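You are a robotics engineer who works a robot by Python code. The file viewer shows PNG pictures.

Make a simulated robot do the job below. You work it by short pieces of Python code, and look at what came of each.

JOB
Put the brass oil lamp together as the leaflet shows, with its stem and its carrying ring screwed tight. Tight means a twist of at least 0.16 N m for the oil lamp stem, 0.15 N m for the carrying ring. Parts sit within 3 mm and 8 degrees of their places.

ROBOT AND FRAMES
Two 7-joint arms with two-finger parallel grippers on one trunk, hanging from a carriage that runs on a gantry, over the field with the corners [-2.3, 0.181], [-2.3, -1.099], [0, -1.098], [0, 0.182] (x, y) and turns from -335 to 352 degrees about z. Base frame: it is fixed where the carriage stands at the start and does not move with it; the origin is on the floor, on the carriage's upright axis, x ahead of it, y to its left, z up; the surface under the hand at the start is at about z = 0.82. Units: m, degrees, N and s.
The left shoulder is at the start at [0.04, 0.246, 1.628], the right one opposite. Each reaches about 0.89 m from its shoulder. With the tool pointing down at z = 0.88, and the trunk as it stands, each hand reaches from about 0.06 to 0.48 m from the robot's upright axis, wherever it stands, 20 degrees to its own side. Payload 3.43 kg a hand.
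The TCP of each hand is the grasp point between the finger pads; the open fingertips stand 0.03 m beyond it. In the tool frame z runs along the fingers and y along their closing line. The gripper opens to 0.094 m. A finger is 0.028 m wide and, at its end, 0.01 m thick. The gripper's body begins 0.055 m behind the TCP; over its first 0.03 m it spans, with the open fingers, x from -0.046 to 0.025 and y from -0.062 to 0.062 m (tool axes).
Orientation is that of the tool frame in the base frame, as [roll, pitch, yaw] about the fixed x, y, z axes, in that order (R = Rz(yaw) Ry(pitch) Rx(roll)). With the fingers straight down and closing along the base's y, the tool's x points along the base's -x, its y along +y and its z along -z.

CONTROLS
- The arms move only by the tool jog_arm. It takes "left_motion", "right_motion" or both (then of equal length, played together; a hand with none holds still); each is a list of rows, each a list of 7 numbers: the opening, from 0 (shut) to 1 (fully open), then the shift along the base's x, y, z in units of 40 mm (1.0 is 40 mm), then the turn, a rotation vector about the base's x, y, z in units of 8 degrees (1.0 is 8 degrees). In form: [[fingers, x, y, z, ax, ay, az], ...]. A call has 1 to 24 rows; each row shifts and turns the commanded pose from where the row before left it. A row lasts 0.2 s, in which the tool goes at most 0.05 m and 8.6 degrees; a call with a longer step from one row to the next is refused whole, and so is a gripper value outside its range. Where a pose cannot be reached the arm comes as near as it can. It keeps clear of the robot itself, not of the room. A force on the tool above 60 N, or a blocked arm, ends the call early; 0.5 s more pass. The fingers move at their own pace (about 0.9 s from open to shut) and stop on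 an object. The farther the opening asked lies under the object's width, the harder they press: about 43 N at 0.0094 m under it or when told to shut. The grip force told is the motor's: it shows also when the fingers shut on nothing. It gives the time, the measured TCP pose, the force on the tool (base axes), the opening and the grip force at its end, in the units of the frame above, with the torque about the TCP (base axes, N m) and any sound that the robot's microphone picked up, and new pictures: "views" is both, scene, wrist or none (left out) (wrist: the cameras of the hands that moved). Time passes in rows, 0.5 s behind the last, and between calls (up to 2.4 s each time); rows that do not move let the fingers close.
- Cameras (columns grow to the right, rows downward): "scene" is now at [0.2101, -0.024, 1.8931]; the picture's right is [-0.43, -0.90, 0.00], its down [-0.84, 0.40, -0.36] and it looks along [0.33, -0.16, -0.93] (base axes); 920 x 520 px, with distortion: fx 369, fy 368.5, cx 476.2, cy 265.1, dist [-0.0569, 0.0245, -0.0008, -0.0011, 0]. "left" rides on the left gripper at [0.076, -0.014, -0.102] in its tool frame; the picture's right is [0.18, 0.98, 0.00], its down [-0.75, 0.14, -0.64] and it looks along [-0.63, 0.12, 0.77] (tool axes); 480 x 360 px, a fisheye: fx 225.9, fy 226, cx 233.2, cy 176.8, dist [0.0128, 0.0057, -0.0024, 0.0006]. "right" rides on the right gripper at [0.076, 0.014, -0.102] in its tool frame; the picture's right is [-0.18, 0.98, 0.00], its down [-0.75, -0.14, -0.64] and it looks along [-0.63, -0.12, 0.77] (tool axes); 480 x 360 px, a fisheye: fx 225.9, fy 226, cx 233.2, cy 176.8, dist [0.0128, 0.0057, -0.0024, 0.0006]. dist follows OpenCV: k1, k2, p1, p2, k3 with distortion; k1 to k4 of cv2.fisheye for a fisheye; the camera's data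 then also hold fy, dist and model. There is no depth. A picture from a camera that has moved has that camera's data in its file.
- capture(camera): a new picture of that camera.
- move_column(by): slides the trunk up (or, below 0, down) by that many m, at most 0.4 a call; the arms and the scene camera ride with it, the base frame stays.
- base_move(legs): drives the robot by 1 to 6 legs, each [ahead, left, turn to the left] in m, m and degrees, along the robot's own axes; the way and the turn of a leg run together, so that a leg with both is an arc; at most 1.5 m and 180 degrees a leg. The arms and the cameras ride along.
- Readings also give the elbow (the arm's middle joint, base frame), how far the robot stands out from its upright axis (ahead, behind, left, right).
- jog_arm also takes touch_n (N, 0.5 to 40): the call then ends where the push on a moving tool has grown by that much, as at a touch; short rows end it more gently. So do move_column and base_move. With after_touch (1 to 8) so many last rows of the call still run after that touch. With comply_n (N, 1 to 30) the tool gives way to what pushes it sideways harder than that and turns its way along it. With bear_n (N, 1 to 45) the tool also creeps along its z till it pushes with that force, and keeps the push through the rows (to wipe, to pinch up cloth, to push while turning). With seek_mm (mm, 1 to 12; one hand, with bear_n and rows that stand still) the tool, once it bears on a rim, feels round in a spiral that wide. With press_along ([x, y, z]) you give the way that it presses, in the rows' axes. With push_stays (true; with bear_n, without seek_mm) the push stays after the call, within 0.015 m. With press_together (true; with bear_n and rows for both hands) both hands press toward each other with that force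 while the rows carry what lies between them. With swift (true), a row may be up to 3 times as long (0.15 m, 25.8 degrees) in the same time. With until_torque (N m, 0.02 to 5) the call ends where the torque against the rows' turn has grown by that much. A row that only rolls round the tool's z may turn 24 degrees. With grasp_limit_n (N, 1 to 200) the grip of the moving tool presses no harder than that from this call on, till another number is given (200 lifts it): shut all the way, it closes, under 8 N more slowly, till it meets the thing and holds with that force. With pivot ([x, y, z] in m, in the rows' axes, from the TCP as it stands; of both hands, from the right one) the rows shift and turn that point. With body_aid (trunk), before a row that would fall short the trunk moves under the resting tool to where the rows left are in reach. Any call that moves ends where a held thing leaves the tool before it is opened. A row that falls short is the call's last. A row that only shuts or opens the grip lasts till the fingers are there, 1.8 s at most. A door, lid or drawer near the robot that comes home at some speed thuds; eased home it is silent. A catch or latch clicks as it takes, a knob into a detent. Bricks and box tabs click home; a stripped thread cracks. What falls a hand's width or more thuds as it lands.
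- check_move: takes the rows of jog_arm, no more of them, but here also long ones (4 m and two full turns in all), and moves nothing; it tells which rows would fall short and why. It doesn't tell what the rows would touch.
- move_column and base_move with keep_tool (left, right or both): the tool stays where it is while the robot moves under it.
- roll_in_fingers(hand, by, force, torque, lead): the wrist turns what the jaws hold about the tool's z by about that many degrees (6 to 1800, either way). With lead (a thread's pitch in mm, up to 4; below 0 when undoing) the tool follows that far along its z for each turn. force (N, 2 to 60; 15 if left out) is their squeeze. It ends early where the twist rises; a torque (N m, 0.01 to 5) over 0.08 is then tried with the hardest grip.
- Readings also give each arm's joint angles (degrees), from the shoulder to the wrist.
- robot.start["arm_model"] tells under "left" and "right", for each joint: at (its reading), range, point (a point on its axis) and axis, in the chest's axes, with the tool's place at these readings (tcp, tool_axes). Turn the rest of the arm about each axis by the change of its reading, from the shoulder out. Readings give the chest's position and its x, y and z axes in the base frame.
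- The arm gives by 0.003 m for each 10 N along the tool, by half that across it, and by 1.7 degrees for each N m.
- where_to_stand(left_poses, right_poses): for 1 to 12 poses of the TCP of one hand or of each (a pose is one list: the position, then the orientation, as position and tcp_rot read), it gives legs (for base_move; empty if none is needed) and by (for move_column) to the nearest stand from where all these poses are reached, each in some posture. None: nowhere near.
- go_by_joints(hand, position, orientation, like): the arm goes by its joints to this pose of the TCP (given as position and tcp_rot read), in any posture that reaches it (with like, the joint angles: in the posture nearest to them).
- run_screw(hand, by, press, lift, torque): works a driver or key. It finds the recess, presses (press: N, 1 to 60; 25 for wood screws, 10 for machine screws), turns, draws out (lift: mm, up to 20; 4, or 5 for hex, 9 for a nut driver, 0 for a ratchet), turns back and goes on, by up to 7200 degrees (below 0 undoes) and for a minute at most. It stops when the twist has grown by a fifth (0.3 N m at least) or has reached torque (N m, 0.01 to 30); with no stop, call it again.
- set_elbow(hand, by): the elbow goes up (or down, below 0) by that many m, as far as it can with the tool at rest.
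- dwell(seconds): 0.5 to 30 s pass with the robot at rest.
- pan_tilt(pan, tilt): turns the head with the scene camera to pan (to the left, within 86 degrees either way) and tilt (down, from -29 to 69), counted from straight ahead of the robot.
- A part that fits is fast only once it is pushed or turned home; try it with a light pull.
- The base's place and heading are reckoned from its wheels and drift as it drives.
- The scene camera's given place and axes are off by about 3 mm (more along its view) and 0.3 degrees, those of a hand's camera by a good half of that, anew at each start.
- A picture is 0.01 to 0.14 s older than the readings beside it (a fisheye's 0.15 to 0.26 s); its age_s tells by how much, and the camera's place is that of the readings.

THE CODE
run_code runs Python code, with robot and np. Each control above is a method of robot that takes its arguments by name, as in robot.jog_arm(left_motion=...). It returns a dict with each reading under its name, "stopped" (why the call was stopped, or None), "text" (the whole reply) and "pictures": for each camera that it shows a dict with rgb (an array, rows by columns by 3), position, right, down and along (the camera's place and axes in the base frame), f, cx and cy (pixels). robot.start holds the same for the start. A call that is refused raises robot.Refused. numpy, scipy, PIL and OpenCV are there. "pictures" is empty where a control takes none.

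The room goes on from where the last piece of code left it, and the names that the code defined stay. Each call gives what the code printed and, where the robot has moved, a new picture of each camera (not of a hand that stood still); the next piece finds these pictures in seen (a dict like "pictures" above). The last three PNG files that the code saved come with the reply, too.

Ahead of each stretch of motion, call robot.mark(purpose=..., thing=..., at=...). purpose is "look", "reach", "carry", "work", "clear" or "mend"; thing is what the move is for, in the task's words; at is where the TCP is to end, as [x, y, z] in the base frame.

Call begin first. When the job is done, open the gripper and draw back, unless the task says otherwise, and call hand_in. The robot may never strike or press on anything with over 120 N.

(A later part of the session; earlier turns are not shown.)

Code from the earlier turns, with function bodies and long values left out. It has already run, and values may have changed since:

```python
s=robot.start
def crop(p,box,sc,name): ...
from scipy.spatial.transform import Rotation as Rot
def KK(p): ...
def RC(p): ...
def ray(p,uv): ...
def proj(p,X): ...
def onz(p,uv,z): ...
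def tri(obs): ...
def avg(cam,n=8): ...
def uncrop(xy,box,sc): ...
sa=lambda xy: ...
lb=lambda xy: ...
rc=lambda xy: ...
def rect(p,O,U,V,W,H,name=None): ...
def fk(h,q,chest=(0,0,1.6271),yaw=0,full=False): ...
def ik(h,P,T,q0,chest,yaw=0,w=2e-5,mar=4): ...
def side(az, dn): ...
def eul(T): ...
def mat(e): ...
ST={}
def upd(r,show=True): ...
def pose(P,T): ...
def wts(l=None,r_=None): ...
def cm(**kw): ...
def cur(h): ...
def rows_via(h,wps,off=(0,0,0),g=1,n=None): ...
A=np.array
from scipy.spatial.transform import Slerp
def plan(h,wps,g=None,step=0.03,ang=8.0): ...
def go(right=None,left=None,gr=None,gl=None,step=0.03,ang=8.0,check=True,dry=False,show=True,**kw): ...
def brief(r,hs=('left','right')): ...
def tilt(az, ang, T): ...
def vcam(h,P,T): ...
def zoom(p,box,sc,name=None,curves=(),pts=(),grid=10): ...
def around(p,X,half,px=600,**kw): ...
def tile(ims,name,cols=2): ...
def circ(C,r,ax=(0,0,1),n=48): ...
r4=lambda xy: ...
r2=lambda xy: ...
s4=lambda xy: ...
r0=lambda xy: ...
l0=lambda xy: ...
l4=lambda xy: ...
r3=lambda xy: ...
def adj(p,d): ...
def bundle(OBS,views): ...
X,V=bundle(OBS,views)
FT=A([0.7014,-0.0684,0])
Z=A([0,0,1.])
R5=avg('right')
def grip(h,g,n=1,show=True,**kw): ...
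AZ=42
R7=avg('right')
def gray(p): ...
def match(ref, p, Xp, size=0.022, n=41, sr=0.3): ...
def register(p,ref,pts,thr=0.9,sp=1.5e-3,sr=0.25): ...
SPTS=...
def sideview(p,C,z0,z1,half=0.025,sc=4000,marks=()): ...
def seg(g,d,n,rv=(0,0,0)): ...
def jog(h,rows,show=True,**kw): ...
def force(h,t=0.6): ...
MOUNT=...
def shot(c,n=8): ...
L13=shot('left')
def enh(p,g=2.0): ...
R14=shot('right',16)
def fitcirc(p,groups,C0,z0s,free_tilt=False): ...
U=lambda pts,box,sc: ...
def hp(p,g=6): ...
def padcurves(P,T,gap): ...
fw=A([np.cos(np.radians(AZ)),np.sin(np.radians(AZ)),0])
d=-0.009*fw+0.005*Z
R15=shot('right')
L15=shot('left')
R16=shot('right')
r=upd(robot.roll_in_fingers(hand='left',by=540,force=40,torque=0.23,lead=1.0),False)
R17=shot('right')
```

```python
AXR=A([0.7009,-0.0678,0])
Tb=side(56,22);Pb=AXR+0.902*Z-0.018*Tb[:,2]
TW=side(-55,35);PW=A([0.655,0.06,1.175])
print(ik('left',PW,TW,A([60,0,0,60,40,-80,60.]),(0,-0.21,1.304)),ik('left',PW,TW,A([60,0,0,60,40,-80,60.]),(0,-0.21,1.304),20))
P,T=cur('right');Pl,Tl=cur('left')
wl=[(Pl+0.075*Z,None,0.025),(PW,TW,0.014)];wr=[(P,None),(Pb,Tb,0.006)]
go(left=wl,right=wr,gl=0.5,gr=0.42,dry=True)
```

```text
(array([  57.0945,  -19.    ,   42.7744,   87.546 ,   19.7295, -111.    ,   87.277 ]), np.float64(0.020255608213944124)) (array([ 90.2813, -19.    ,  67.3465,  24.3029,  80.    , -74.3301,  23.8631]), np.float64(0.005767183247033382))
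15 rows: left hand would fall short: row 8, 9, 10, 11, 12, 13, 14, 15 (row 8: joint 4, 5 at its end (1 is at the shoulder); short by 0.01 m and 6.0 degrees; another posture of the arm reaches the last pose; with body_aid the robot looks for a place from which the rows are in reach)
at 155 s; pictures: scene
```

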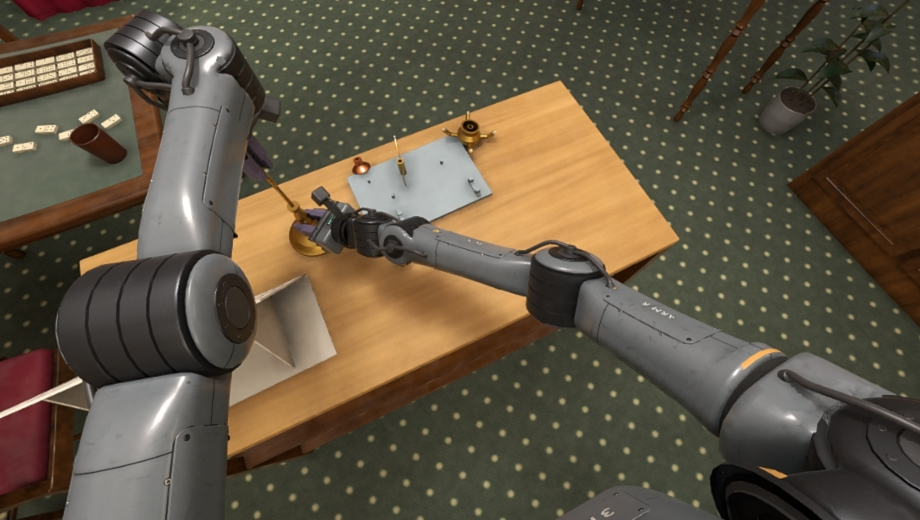

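```python
for az,dn,PW in [(-40,35,(0.655,0.06,1.175)),(-45,35,(0.67,0.06,1.175)),(-45,45,(0.665,0.06,1.15)),(-35,35,(0.67,0.06,1.17)),(-35,40,(0.66,0.06,1.16))]:
    TW=side(az,dn);PW=A(PW)
    print(az,dn,[ (q.round().tolist(),round(e,3)) for q,e in [ik('left',PW,TW,A([60,0,0,60,40,-80,60.]),(0,-0.21,1.304),y) for y in (0,18)]])
    go(left=[(Pl+0.07*Z,side(-104,90),0.025),(PW,TW,0.014)],gl=0.5,dry=True)
```

```text
-40 35 [([50.0, -12.0, 24.0, 92.0, 56.0, -111.0, 76.0], np.float64(0.0)), ([64.0, -19.0, 11.0, 61.0, 80.0, -111.0, 54.0], np.float64(0.035))]
15 rows: left hand would fall short: row 7, 8, 9, 10, 11, 12, 13, 14, 15 (row 7: joint 5, 6 at its end (1 is at the shoulder); short by 0.007 m and 4.0 degrees; another posture of the arm reaches the last pose; with body_aid the robot looks for a place from which the rows are in reach)
-45 35 [([54.0, -13.0, 29.0, 86.0, 48.0, -111.0, 76.0], np.float64(0.0)), ([109.0, -19.0, 131.0, 49.0, 76.0, -19.0, -1.0], np.float64(0.0))]
14 rows: left hand would fall short: row 7, 8, 9, 10, 11, 12, 13, 14 (row 7: joint 4, 5 at its end (1 is at the shoulder); short by 0.006 m and 3.0 degrees; another posture of the arm reaches the last pose; with body_aid the robot looks for a place from which the rows are in reach)
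-45 45 [([50.0, -11.0, 24.0, 86.0, 38.0, -111.0, 88.0], np.float64(0.0)), ([69.0, -19.0, 13.0, 49.0, 80.0, -106.0, 49.0], np.float64(0.028))]
14 rows: left hand would fall short: row 7, 8, 9, 10, 11, 12, 13, 14 (row 7: joint 5 at its end (1 is at the shoulder); short by 0.004 m and 2.0 degrees; another posture of the arm reaches the last pose; with body_aid the robot looks for a place from which the rows are in reach)
-35 35 [([51.0, -13.0, 23.0, 90.0, 62.0, -105.0, 73.0], np.float64(0.0)), ([64.0, -19.0, 9.0, 62.0, 80.0, -109.0, 59.0], np.float64(0.05))]
15 rows: left hand would fall short: row 7, 8, 9, 10, 11, 12, 13, 14, 15 (row 7: joint 5, 6 at its end (1 is at the shoulder); short by 0.005 m and 3.0 degrees; another posture of the arm reaches the last pose; with body_aid the robot looks for a place from which the rows are in reach)
-35 40 [([48.0, -8.0, 16.0, 91.0, 62.0, -108.0, 79.0], np.float64(0.0)), ([62.0, -19.0, 6.0, 63.0, 80.0, -107.0, 61.0], np.float64(0.037))]
15 rows: left hand would fall short: row 7, 8, 9, 10, 11, 12, 13, 14, 15 (row 7: joint 5, 6 at its end (1 is at the shoulder); short by 0.006 m and 3.0 degrees; another posture of the arm reaches the last pose; with body_aid the robot looks for a place from which the rows are in reach)
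at 155 s; pictures: scene
```

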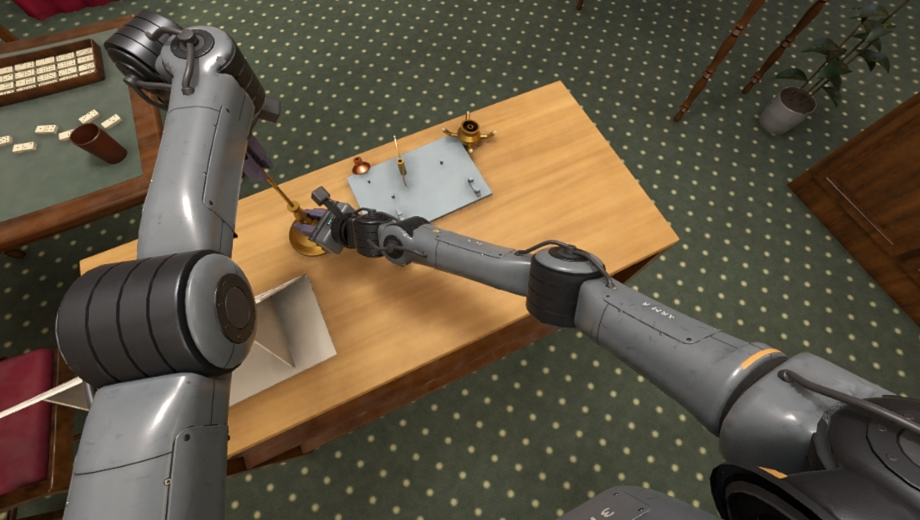

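```python
def turned(P,T,yaw,c=A([-0.0015,-0.2116,0])):
    Rz=Rot.from_euler('z',yaw,degrees=True).as_matrix();return c+Rz@(A(P)-c),Rz@T
for az,dn,PW in [(-80,35,(0.69,-0.10,1.2)),(-70,35,(0.69,-0.10,1.2)),(-85,38,(0.69,-0.11,1.2)),(-60,35,(0.69,-0.12,1.2)),(-95,35,(0.68,-0.11,1.2))]:
    TW=side(az,dn);PW=A(PW);v=vcam('left',*turned(PW,TW,16))
    print(az,dn,ik('left',PW,TW,A(ST['left_joint angles']),(0,-0.21,1.304)),v['position'],proj(v,[FT+z*Z for z in(.87,1.0,1.11,1.18)]).round().tolist())
    go(left=[(Pl+0.07*Z,None,0.025),(PW,TW,0.014)],gl=0.7,dry=True)
for yaw in (12,16,20):
    print(yaw)
    for k,(P_,T_) in {'lid':(A([0.825,-0.2177,0.85])-0.02*side(-3,28)[:,2],side(-3,28)),'res20':(A([.77,-.5,.87]),side(23,35)),'res-22':(A([.77,-.485,.87]),side(-22,30)),'res68':(A([.78,-.51,.87]),side(68,35)),'bf':(A([.745,-.303,.87]),side(-10,35)),'over':(A([.69,-.08,1.18]),side(40,30)),'over0':(A([.69,-.07,1.16]),side(0,30))}.items():
        q,e=ik('right',P_,T_,A([50,0,-65,45,0,0,-135.]),(0,-0.21,1.304),yaw);print('  ',k,q.round(),round(e,3))
```

```text
-80 35 (array([ 94.6776,  -4.5221,  56.2567,   6.    ,  80.    , -87.8568,  22.0045]), np.float64(0.0140030360792081)) [0.6277 0.1273 1.3215] [[221.0, 139.0], [229.0, 107.0], [241.0, 63.0], [253.0, 19.0]]
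13 rows: left hand would fall short: row 13 (row 13: joint 5, 6 at its end (1 is at the shoulder); short by 0.005 m and 6.0 degrees; another posture of the arm reaches the last pose; with body_aid the robot looks for a place from which the rows are in reach)
-70 35 (array([  67.72  ,  -19.    ,   25.7092,   59.6066,   61.174 , -111.    ,   55.4138]), np.float64(0.015721976392522267)) [0.6207 0.1258 1.3215] [[234.0, 142.0], [246.0, 112.0], [264.0, 69.0], [281.0, 28.0]]
13 rows: left hand would fall short: row 11, 12, 13 (row 11: joint 5, 6 at its end (1 is at the shoulder); short by 0.005 m and 6.0 degrees; another posture of the arm reaches the last pose; with body_aid the robot looks for a place from which the rows are in reach)
-85 38 (array([ 94.4615,  -6.3969,  48.3479,   6.    ,  80.    , -93.2595,  20.8784]), np.float64(0.003925871232888304)) [0.6364 0.1119 1.3234] [[215.0, 133.0], [221.0, 103.0], [229.0, 59.0], [239.0, 15.0]]
12 rows: every row is in reach
-60 35 (array([  64.0262,  -19.    ,   14.4776,   64.9877,   80.    , -111.    ,   51.4718]), np.float64(0.005110165020272454)) [0.6195 0.1039 1.3215] [[241.0, 155.0], [256.0, 127.0], [277.0, 88.0], [299.0, 48.0]]
14 rows: every row is in reach
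-95 35 (array([  91.2484,   -6.6342,   35.2491,    7.6133,   71.4966, -110.9978,   21.8945]), np.float64(4.71196691783189e-06)) [0.6316 0.1147 1.3215] [[196.0, 141.0], [196.0, 110.0], [197.0, 64.0], [199.0, 19.0]]
11 rows: every row is in reach
12
   lid [  50.   -2.  -55.   22.   19.  -27. -125.] 0.0
   res20 [  40.   48.  -54.   59.  -17.   -2. -117.] 0.0
   res-22 [  31.   29.  -41.   62.   21.  -45. -126.] 0.0
   res68 [  62.   32. -107.   10.   -0.   62. -110.] 0.029
   bf [  35.   19.  -49.   65.   21.  -52. -129.] 0.0
   over [ 64.  20. -48.  86. -48. -42. -99.] 0.0
   over0 [  61.    6.  -60.   80.   13.  -84. -127.] 0.0
16
   lid [  45.    7.  -52.   36.   22.  -33. -128.] 0.0
   res20 [  35.   54.  -53.   64.  -14.   -2. -113.] 0.0
   res-22 [  26.   34.  -37.   67.   22.  -47. -125.] 0.0
   res68 [  60.   36. -104.   10.   -0.   64. -111.] 0.02
   bf [  32.   24.  -47.   70.   22.  -54. -129.] 0.0
   over [ 63.  26. -47.  90. -50. -43. -96.] 0.0
   over0 [  60.   11.  -59.   85.   13.  -87. -126.] 0.0
20
   lid [  41.   14.  -50.   45.   23.  -36. -129.] 0.0
   res20 [  31.   61.  -53.   68.   -9.   -2. -108.] 0.0
   res-22 [  21.   38.  -32.   72.   22.  -48. -124.] 0.0
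   res68 [  57.   41. -101.   10.   -0.   67. -112.] 0.012
   bf [  28.   29.  -44.   74.   23.  -55. -128.] 0.0
   over [ 62.  32. -46.  94. -51. -44. -92.] 0.0
   over0 [  58.   17.  -58.   89.   13.  -89. -125.] 0.0
at 155 s; pictures: scene
```

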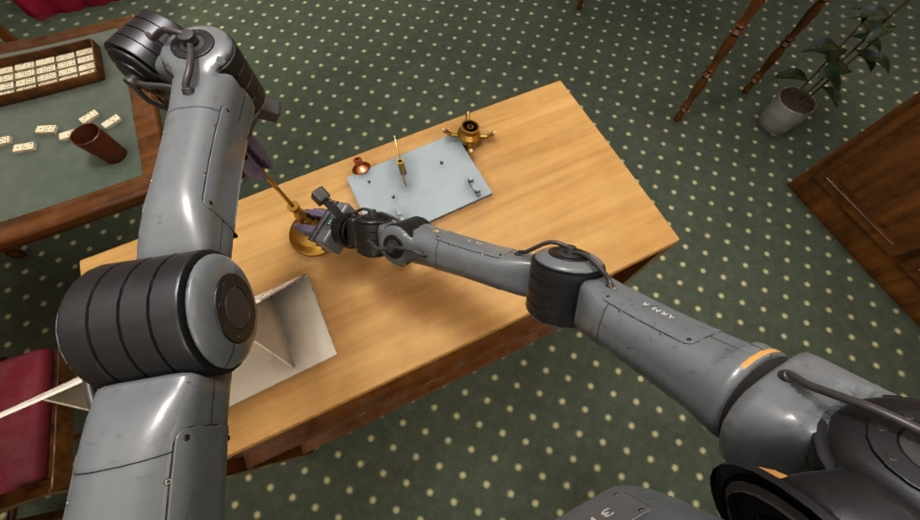

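```python
TW=side(-88,38);PW=A([0.687,-0.11,1.197])
robot.mark(purpose='reach',thing='oil lamp stem',at=Pb.round(4).tolist())
wr=[(P,None),(Pb,Tb,0.003)]
r=go(left=[(Pl+0.07*Z,None,0.025),(PW,TW,0.014)],right=wr,gl=0.7,gr=0.42)
R18=shot('right');P,T=cur('right');C=P+0.018*T[:,2];print(C)
tile([sideview(R18,C,0.83,0.98,half=0.04),around(R18,C,100)],'a.png')
```

```text
clock: 158.0
left_position: [0.6879, -0.1103, 1.1976]
left_tcp_rot: [180.0, -52.1, -88.0]
left_wrist_force: [-0.5, -0.5, 0.7]
left_moment: [0.03, 0.01, -0.01]
left_finger_gap: 0.0656
left_gripper_force: 0.0
left_joint angles: [90.6, -8.1, 34.6, 11.1, 80.4, -107.2, 19.3]
left_elbow: [0.378, 0.0077, 1.3335]
right_position: [0.6895, -0.0806, 0.9107]
right_tcp_rot: [-179.8, -67.7, 55.9]
right_wrist_force: [0.2, -0.4, 0.7]
right_moment: [0.02, -0.01, -0.01]
right_finger_gap: 0.0391
right_gripper_force: 0.1
right_joint angles: [55.1, -1.0, -70.6, 37.4, -15.8, 9.7, -134.1]
right_elbow: [0.3203, -0.4208, 1.119]
left joints allow a turn about the tool's z of: [10.0, -150.0]
right joints allow a turn about the tool's z of: [200.0, -110.0]
chest position: [-0.0018, -0.2106, 1.3035]
stops so far: 1
stopped: None
[ 0.6988 -0.0668  0.9039]
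right = [ 0.922 -0.387  0.   ] W 321
box [131, 51, 331, 251] sc 3.0
at 158 s; pictures: scene, right, left, a.png
```

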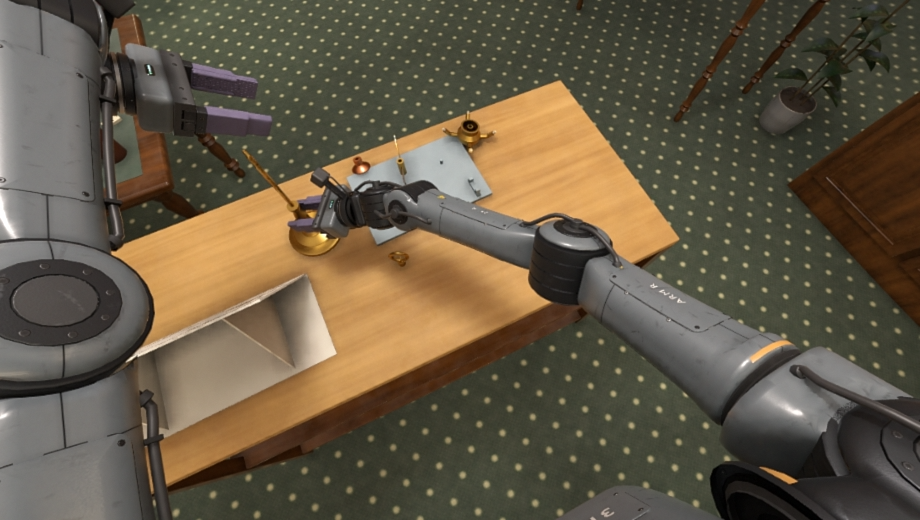

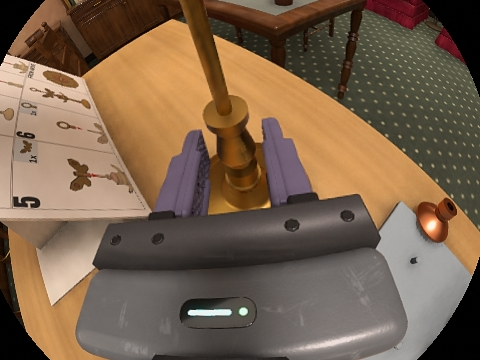

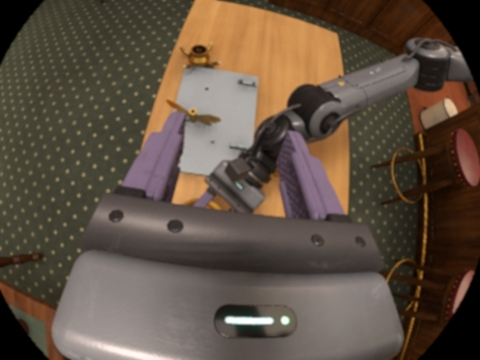

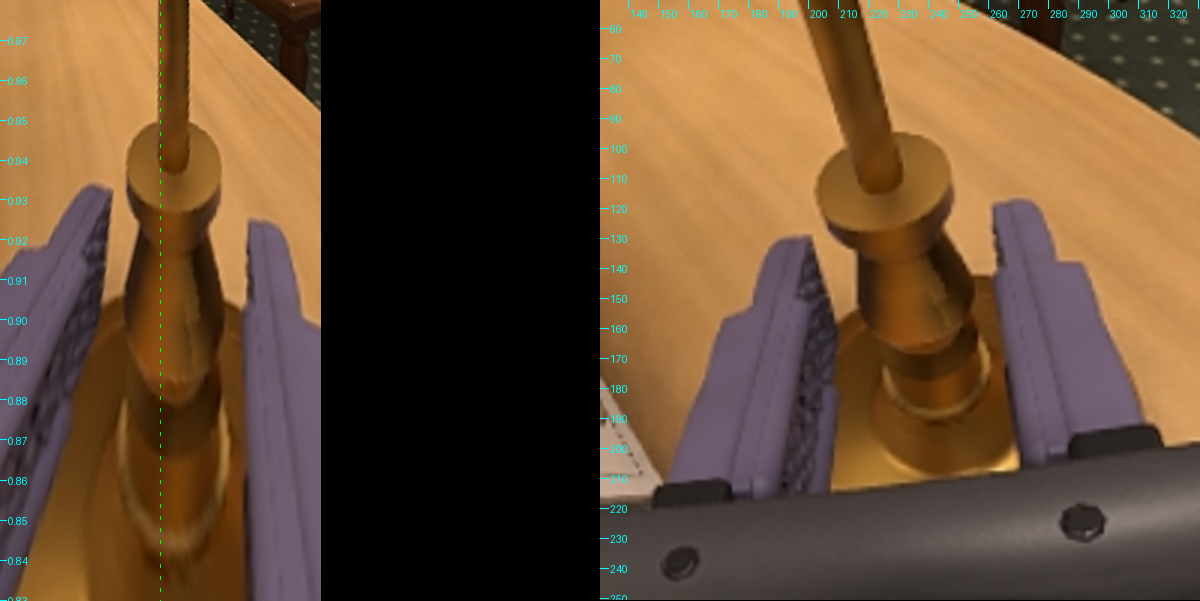

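```python
def tcam(h,rgb=None):
    sg=1 if h=='right' else -1
    p=dict(s['pictures'][h]);p['position']=A([0.076,0.014*sg,-0.102])
    p['right']=A([-0.1844*sg,0.9829,0]);p['down']=A([-0.7547,-0.1418*sg,-0.6405]);p['along']=A([-0.6296,-0.118*sg,0.768])
    if rgb is not None: p['rgb']=rgb
    return adj(p,MOUNT[h])
def placed(p,P,T):
    q=dict(p);q['position']=P+T@p['position']
    for k in('right','down','along'): q[k]=T@p[k]
    return q
def hshot(h,n=8): return placed(tcam(h,avg(h,n)['rgb']),*cur(h))
# lateral check with things known to be centred: rod (R7) and knob (R17)
T7=side(42,0);T17=side(42,24.1)
ims=[sideview(placed(tcam('right',R7['rgb']),A([0,0,.9]),T7),0.0155*T7[:,2],0.83,0.98,sc=6000,half=0.02),
sideview(placed(tcam('right',R17['rgb']),A([0,0,.88]),T17),0.0157*T7[:,2],0.83,0.98,sc=6000,half=0.02),
sideview(hshot('right'),C,0.83,0.98,sc=6000,half=0.02)]
tile(ims,'a.png',3)
```

```text
right = [ 0.749 -0.663  0.   ] W 241
right = [ 0.786 -0.618  0.   ] W 241
right = [ 0.91  -0.415  0.   ] W 241
at 158 s; pictures: a.png
```

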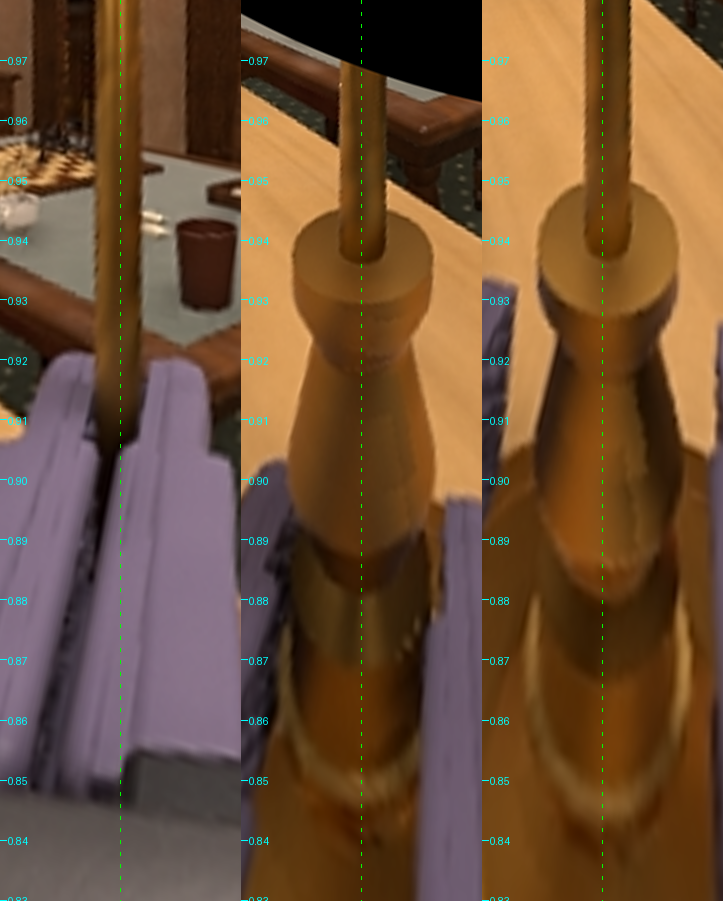

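```python
r=jog('right',seg(0,0.0011*T[:,1]-0.003*Z,1)+seg(0,(0,0,0),3),grasp_limit_n=34)
Ra=hshot('right',16);P,T=cur('right');pv=0.018*T[:,2]
robot.mark(purpose='work',thing='oil lamp stem',at=P.round(4).tolist())
r=jog('right',seg(0,(0,0,0),4)+seg(0,(0,0,0),20,rv=(0,0,-22)),bear_n=12,press_along=[0,0,-1],pivot=[float(x) for x in pv],until_torque=0.22,push_stays=True)
def axtorque(h,pv,n=4):
    o=[]
    for i in range(n):
        r=upd(robot.dwell(seconds=0.5),False);F=A(r[h+'_mean force']);o.append(np.r_[F,A(r[h+'_moment'])-np.cross(pv,F)])
    o=A(o);print('F,M about axis',o.mean(0).round(3),'Mz',o[:,5].round(3));return o.mean(0)
axtorque('right',pv,2)
Rb=hshot('right',16)
tile([zoom(enh(p,2.0),(180,80,290,220),5) for p in (Ra,Rb)],'a.png')
```

```text
clock: 158.9
right_position: [0.6912, -0.0839, 0.907]
right_tcp_rot: [-179.7, -67.6, 55.9]
right_wrist_force: [-0.2, 0.4, 0.4]
right_mean force: [-0.1, -0.22, 0.09]
right_moment: [0.01, 0.03, -0.03]
right_finger_gap: 0.0246
right_gripper_force: 33.2
right_joint angles: [55.1, -1.5, -70.8, 36.2, -15.6, 10.4, -134.2]
right_elbow: [0.3204, -0.4174, 1.1192]
right joints allow a turn about the tool's z of: [200.0, -110.0]
chest position: [-0.0017, -0.2106, 1.3035]
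stops so far: 1
stopped: None
clock: 162.2
right_position: [0.69, -0.0815, 0.9066]
right_tcp_rot: [179.5, -68.5, 52.7]
right_wrist_force: [-0.4, -0.3, 0.7]
right_moment: [0.0, -0.05, 0.01]
right_finger_gap: 0.0246
right_gripper_force: 33.4
right_joint angles: [52.7, -0.3, -69.8, 40.7, -11.6, 5.3, -133.8]
right_elbow: [0.3147, -0.4243, 1.107]
right joints allow a turn about the tool's z of: [170.0, -110.0]
chest position: [-0.0017, -0.2106, 1.3033]
stops so far: 1
stopped in row 9 (right hand): the torque grew by the amount asked; the commanded pose is now the measured one
stopped: stopped in row 9 (right hand): the torque grew by the amount asked; the commanded pose is now the measured one
F,M about axis [-0.11  -0.23   0.095  0.02  -0.05  -0.059] Mz [-0.042 -0.076]
at 163 s; pictures: scene, right, a.png
```

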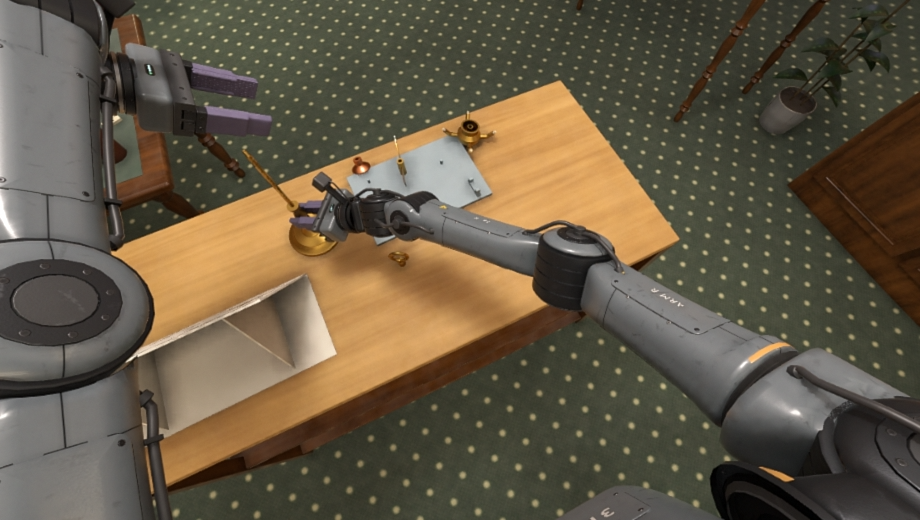

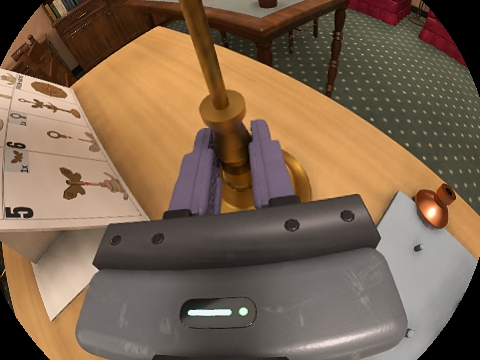

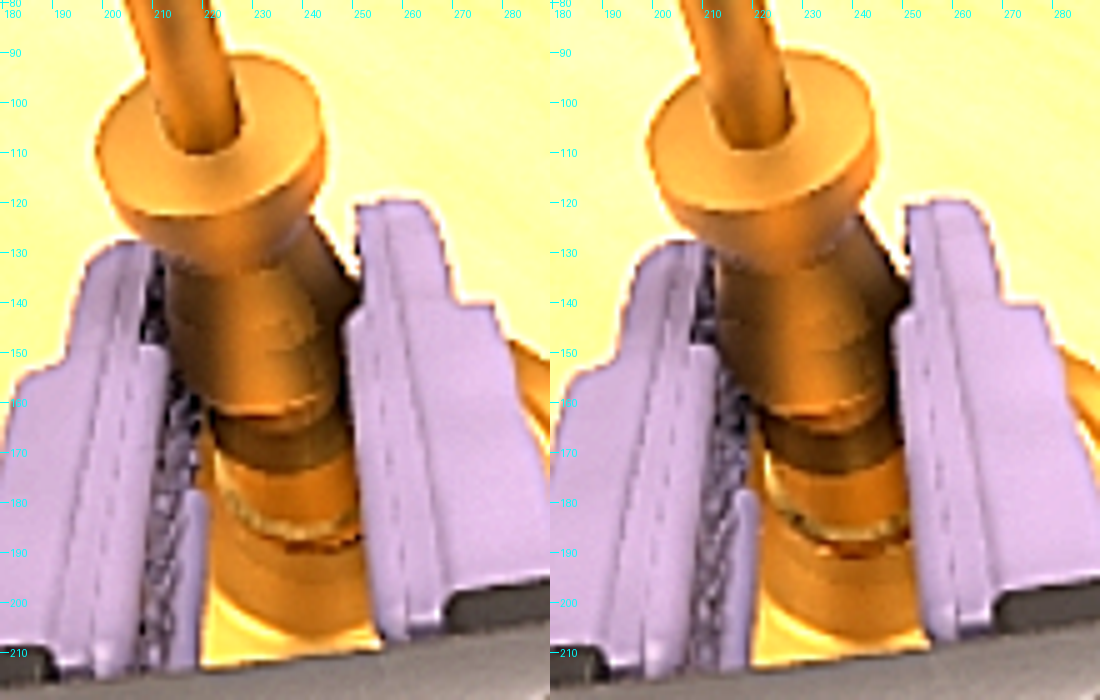

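```python
P,T=cur('right');pv=0.018*T[:,2]
r=jog('right',seg(0,(0,0,0),4)+seg(0,(0,0,0),4,rv=(0,0,-3)),bear_n=12,press_along=[0,0,-1],pivot=[float(x) for x in pv],push_stays=True)
axtorque('right',pv,3)
```

```text
clock: 165.1
right_position: [0.6895, -0.081, 0.9064]
right_tcp_rot: [179.5, -69.1, 50.4]
right_wrist_force: [-5.1, -2.9, 14.1]
right_still pressing with: 12
right_moment: [0.09, -0.22, 0.23]
right_finger_gap: 0.0246
right_gripper_force: 33.2
right_joint angles: [51.5, -0.1, -69.4, 42.4, -9.4, 2.8, -133.6]
right_elbow: [0.3117, -0.428, 1.1014]
right joints allow a turn about the tool's z of: [150.0, -110.0]
chest position: [-0.0014, -0.211, 1.3036]
stops so far: 1
stopped: None
F,M about axis [-4.84  -4.007 12.66  -0.054 -0.085  0.194] Mz [0.186 0.204 0.192]
at 167 s; pictures: scene
```

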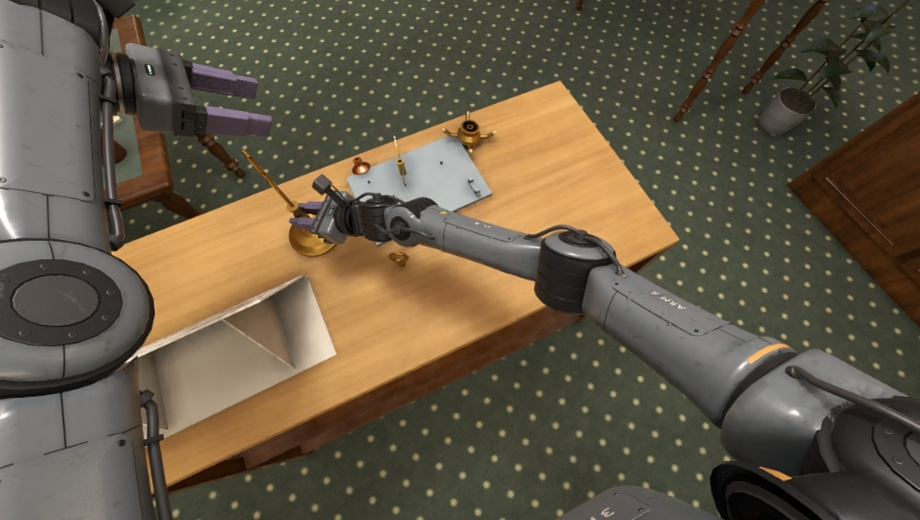

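```python
P,T=cur('right');pv=0.018*T[:,2]
r=jog('right',seg(0,(-0.0006,-0.0005,0),5,rv=(0,0,-4)),bear_n=12,press_along=[0,0,-1],pivot=[float(x) for x in pv],push_stays=True)
axtorque('right',pv,3)
Rc=hshot('right',16)
tile([zoom(hp(p,10),(180,80,320,220),4) for p in (Ra,Rb,Rc)],'a.png',3)
```

```text
clock: 167.9
right_position: [0.6894, -0.0808, 0.9057]
right_tcp_rot: [179.6, -69.3, 46.3]
right_wrist_force: [-3.0, -2.3, 12.7]
right_still pressing with: 12
right_moment: [0.09, -0.22, 0.27]
right_finger_gap: 0.0246
right_gripper_force: 32.8
right_joint angles: [49.7, 0.1, -68.9, 45.4, -5.9, -2.0, -133.3]
right_elbow: [0.3064, -0.4278, 1.0934]
right joints allow a turn about the tool's z of: [130.0, -110.0]
chest position: [-0.0013, -0.2107, 1.3036]
stops so far: 1
stopped: None
F,M about axis [-3.587 -1.807 12.113 -0.087 -0.108  0.24 ] Mz [0.253 0.234 0.234]
at 169 s; pictures: scene, right, a.png
```

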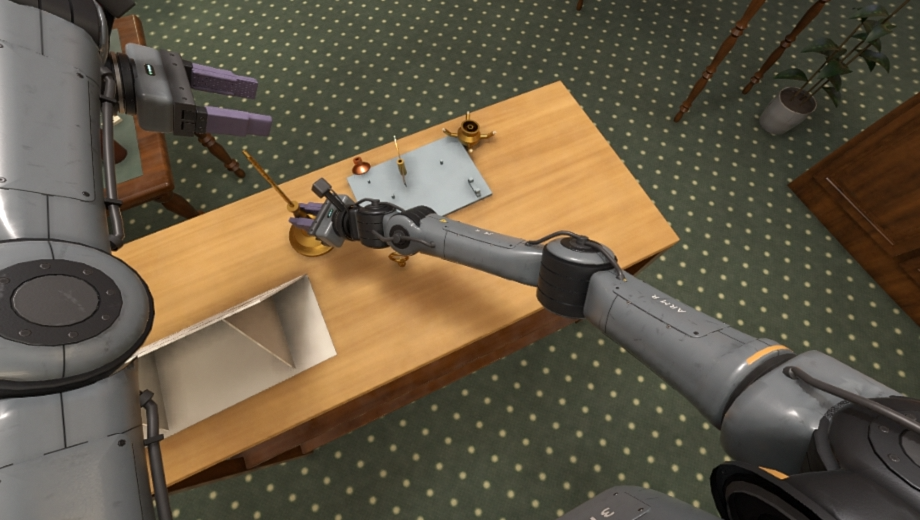

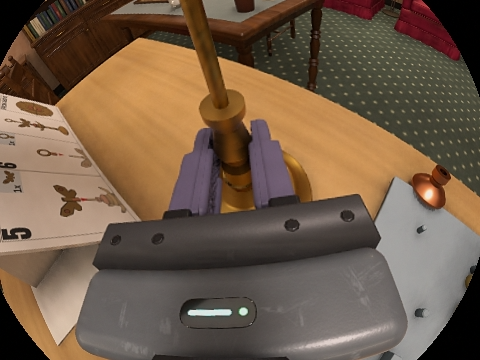

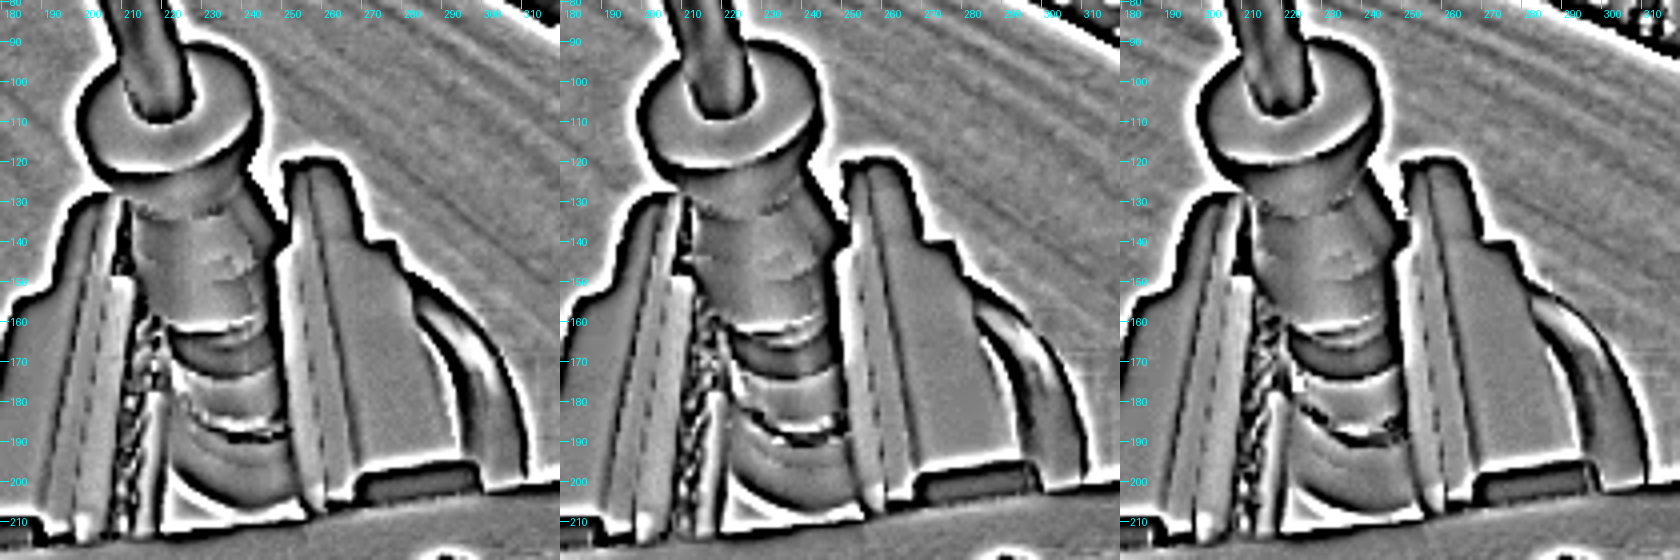

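```python
S19=register(shot('scene',16),V['S4'],SPTS);L19=shot('left',16)
W4=A([X[k] for k in('wickN','wickW','wickS','wickE')]);wc=W4.mean(0)
ra=np.cross(W4[3]-W4[1],W4[0]-W4[2]);ra/=np.linalg.norm(ra);print(wc,ra,np.linalg.norm(W4-wc,axis=1),(X['res']-wc)@ra)
RT=wc+0.0127*ra
rprof=[(0.021,0),(0.019,-0.012),(0.026,-0.02),(0.026,-0.035),(0.014,-0.045)]
cs=[circ(RT+h*ra,r_,ra) for r_,h in rprof]
R5m=adj(R5,MOUNT['right'])
tile([around(enh(p,1.3),RT-0.02*ra,h,px=450,curves=c,pts=W4 if c else ()) for c in ((),cs) for p,h in((V['R4'],48),(V['R2'],35),(S19,30))],'a.png',3)
tile([around(enh(p,1.3),RT-0.02*ra,h,px=450,curves=c,pts=W4 if c else ()) for c in ((),cs) for p,h in((L19,28),(L13,30),(V['R0'],30))],'b.png',3)
crop(enh(R14,1.3),(0,170,130,250),10,'c.png')
```

```text
reg 7 d [0.486  0.401  0.8022] [ 0.0525 -0.0055 -0.0082] res 1.404380978573613
[ 0.7871 -0.4925  0.8539] [ 0.0011 -0.1854  0.9827] [0.0628 0.0642 0.0636 0.0617] 0.01273434783923334
box [288, 130, 384, 226] sc 4.6875
box [276, 78, 346, 148] sc 6.428571428571429
box [439, 103, 499, 163] sc 7.5
box [288, 130, 384, 226] sc 4.6875
box [276, 78, 346, 148] sc 6.428571428571429
box [439, 103, 499, 163] sc 7.5
box [170, 28, 226, 84] sc 8.035714285714286
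box [405, 89, 465, 149] sc 7.5
box [170, 160, 230, 220] sc 7.5
box [170, 28, 226, 84] sc 8.035714285714286
box [405, 89, 465, 149] sc 7.5
box [170, 160, 230, 220] sc 7.5
at 169 s; pictures: a.png, b.png, c.png
```

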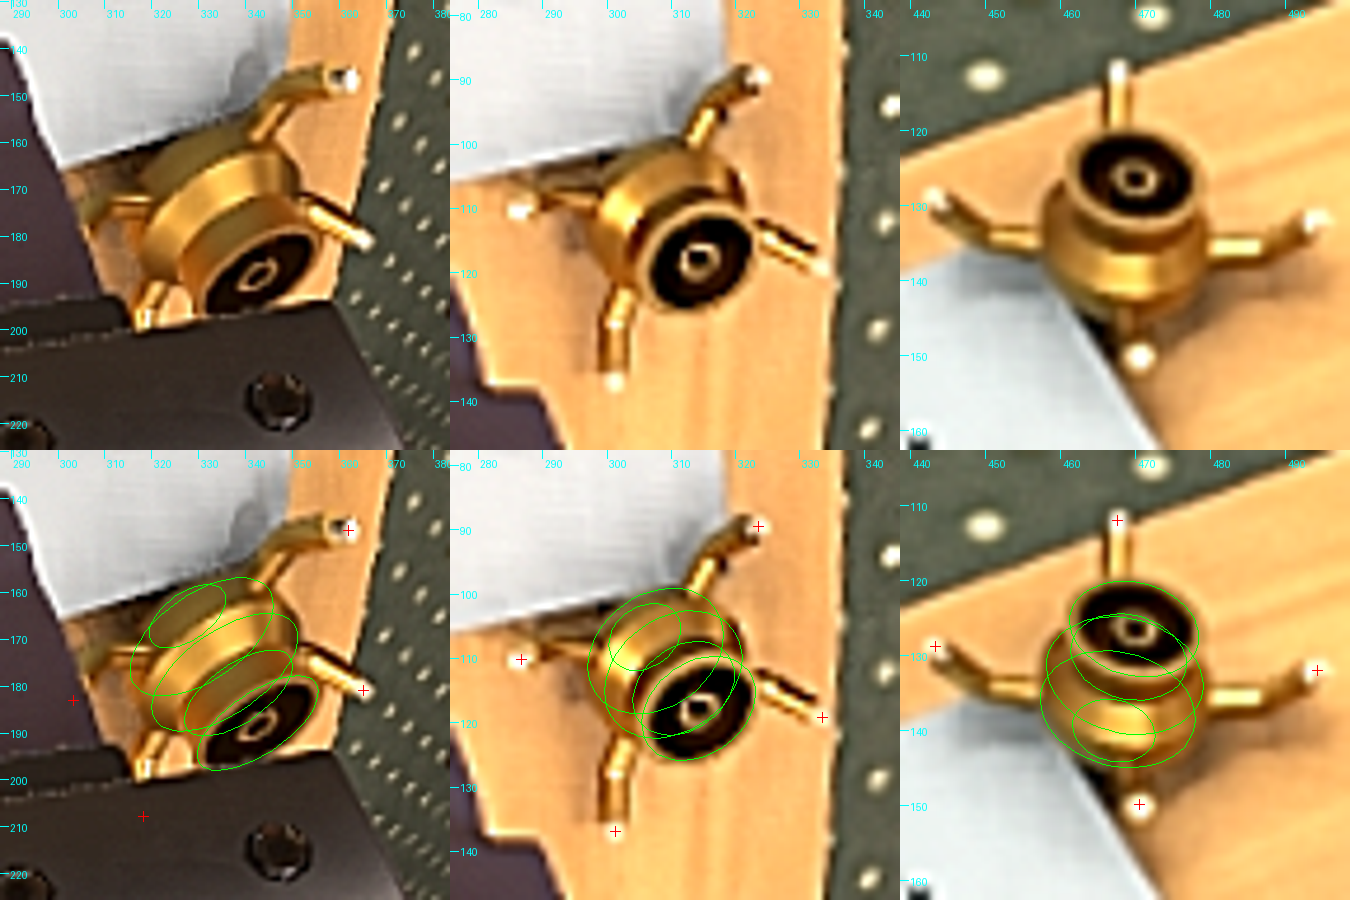

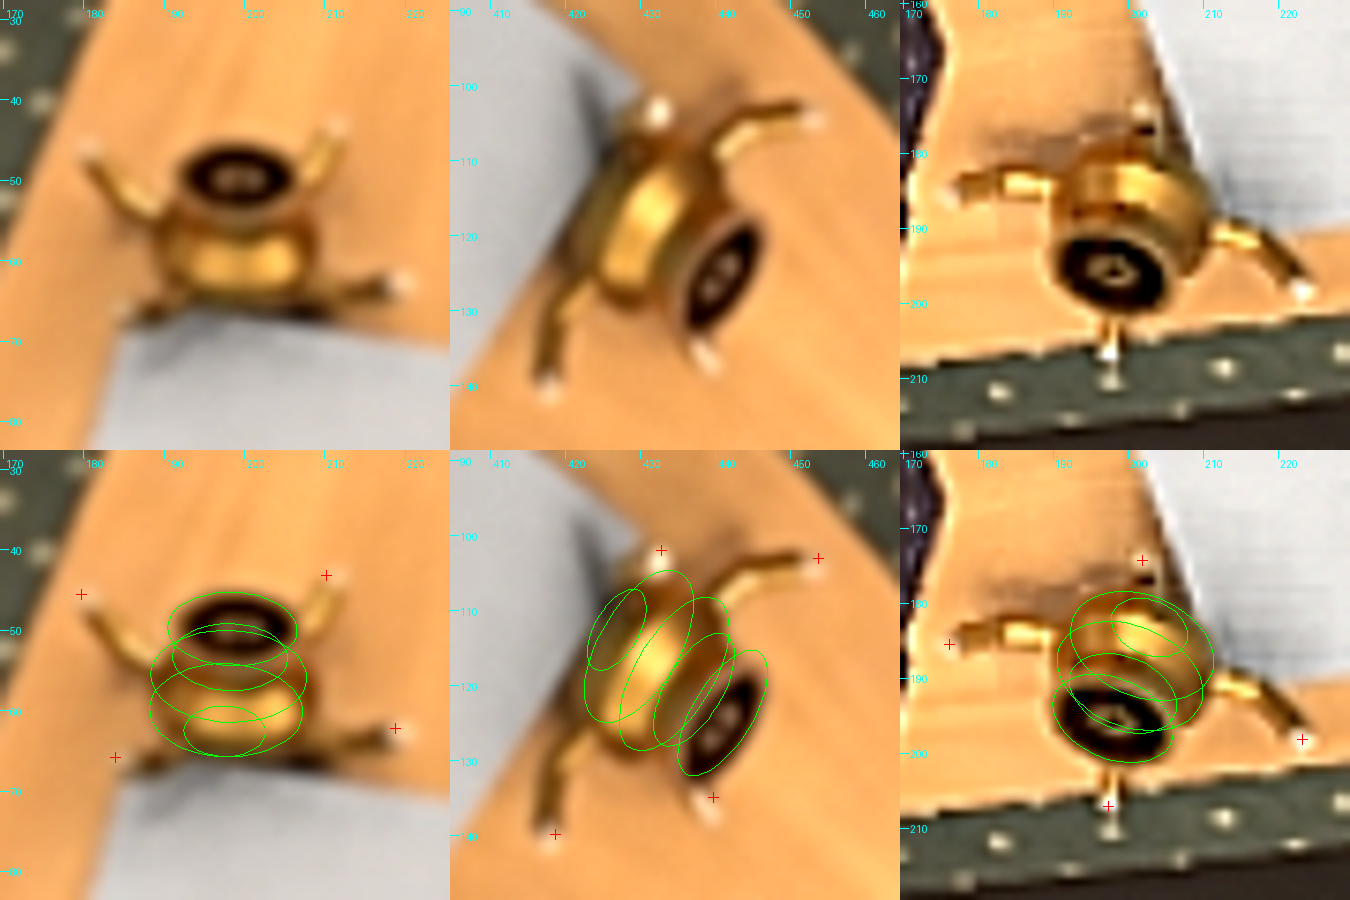

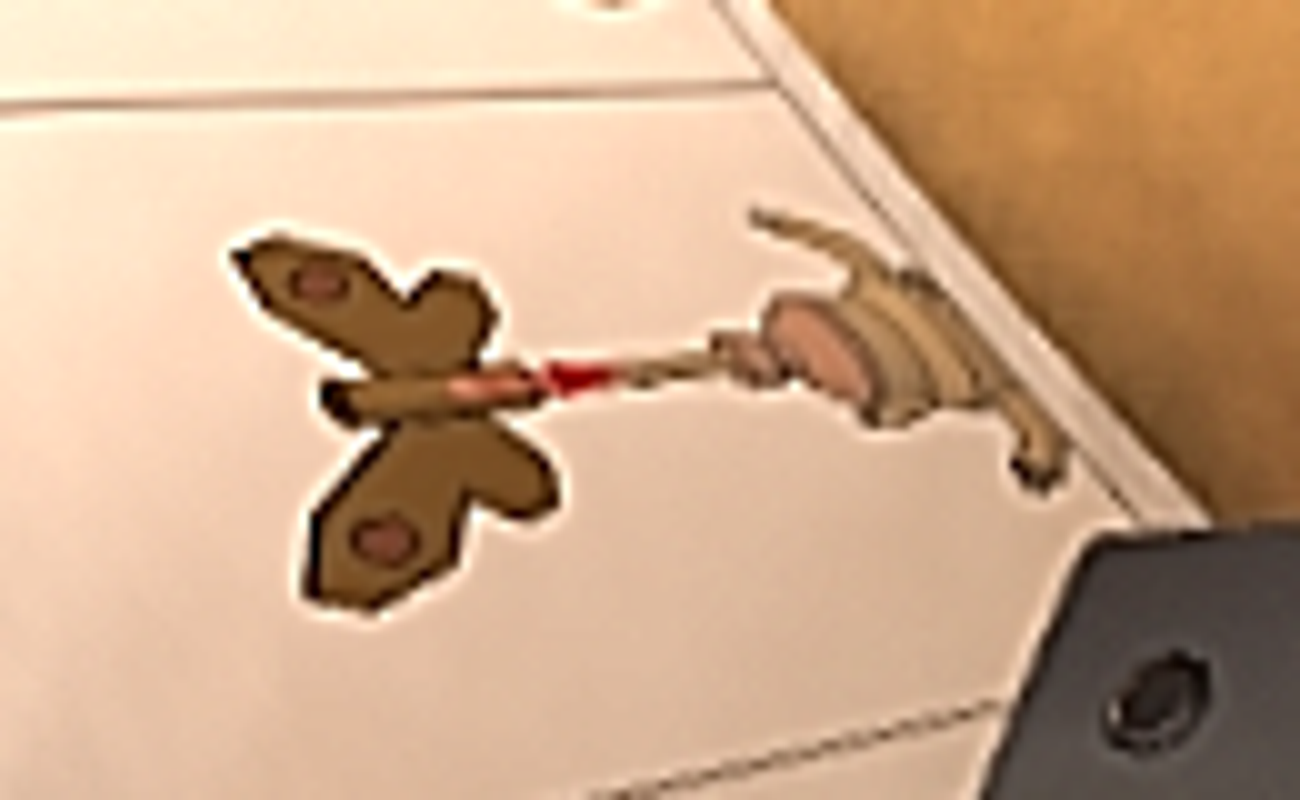

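```python
def align(a,b):
    a=A(a,float)/np.linalg.norm(a);b=A(b,float)/np.linalg.norm(b);v=np.cross(a,b);s_=np.linalg.norm(v)
    return np.eye(3) if s_<1e-9 else Rot.from_rotvec(v/s_*np.arctan2(s_,a@b)).as_matrix()
Ar=align(Z,ra);wl=(W4-wc)@Ar;azs=np.degrees(np.arctan2(wl[:,1],wl[:,0]));print(azs)
azr=np.mean((azs-45)%90);print(azr)
Tr=Ar@side(azr,30);Pr=RT+0.003*ra-0.016*Tr[:,2];Ppre=Pr-0.055*Tr[:,2]+0.012*Z;print(Pr,Ppre)
P,T=cur('right')
robot.mark(purpose='clear',thing='oil lamp stem',at=(P-0.045*T[:,2]+0.01*Z).round(4).tolist())
r=grip('right',0.6,grasp_limit_n=200,show=False)
R20=hshot('right');P20,T20=cur('right')
P,T=cur('right')
robot.mark(purpose='reach',thing='oil reservoir',at=Pr.round(4).tolist())
Tm=Slerp([0,1],Rot.from_matrix([T,Tr]))(0.45).as_matrix()
r=go(right=[(P-0.05*T[:,2]+0.012*Z,None,0.018),((0.66,-0.30,0.975),Tm,0.035),(Ppre,Tr,0.035)],gr=0.68)
S20=register(shot('scene',16),V['S4'],SPTS);R21=hshot('right')
r=upd(robot.base_move(legs=[[0,0,16]],keep_tool='right'),False);brief(r);print(r['robot x, y, heading'])
S22=shot('scene',16);R22=hshot('right',16);L22=hshot('left',16)
tile([around(enh(R22,1.2),RT-0.02*ra,90,px=720,curves=c,pts=W4 if c else ()) for c in ((),cs)],'a.png')
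```

```text
[  67.9709  157.3666 -109.7695  -21.9405]
23.406880422078867
[ 0.7744 -0.5023  0.8762] [ 0.7308 -0.526   0.9118]
clock: 174.6
right_position: [0.7286, -0.5263, 0.9111]
right_tcp_rot: [-158.6, -62.6, 4.3]
right_wrist_force: [0.2, -0.1, 0.9]
right_moment: [-0.02, -0.01, 0.01]
right_finger_gap: 0.0644
right_gripper_force: 0.0
right_joint angles: [45.0, 40.1, -55.1, 57.7, -17.2, 8.1, -115.9]
right_elbow: [0.2447, -0.6543, 1.1191]
right joints allow a turn about the tool's z of: [360.0, -110.0]
chest position: [-0.0009, -0.2104, 1.3041]
stops so far: 1
stopped: None
reg 10 d [0.2444 0.2589 0.6285] [ 0.0488  0.013  -0.0063] res 1.164732315519018
clock: 177.5
left_position: [0.6316, 0.0768, 1.1967]
left_tcp_rot: [-180.0, -52.0, -71.9]
left_wrist_force: [0.4, -0.4, -0.5]
left_moment: [0.0, -0.01, 0.0]
left_finger_gap: 0.0656
left_gripper_force: 0.2
left_joint angles: [90.7, -8.1, 34.5, 11.0, 80.2, -107.2, 19.5]
left_elbow: [0.303, 0.0999, 1.3345]
right_position: [0.7303, -0.5231, 0.9111]
right_tcp_rot: [-159.0, -62.8, 5.0]
right_wrist_force: [0.3, -0.5, -0.2]
right_moment: [0.01, 0.0, -0.01]
right_finger_gap: 0.0644
right_gripper_force: 0.1
right_joint angles: [22.6, 64.0, -45.8, 75.6, -3.0, 5.9, -102.7]
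right_elbow: [0.2693, -0.6968, 1.1564]
chest position: [-0.0008, -0.2106, 1.3041]
stops so far: 1
stopped: None
[-0.0031, -0.2089, 16.1]
box [154, 47, 334, 227] sc 4.0
box [154, 47, 334, 227] sc 4.0
at 178 s; pictures: scene, right, left, a.png
```

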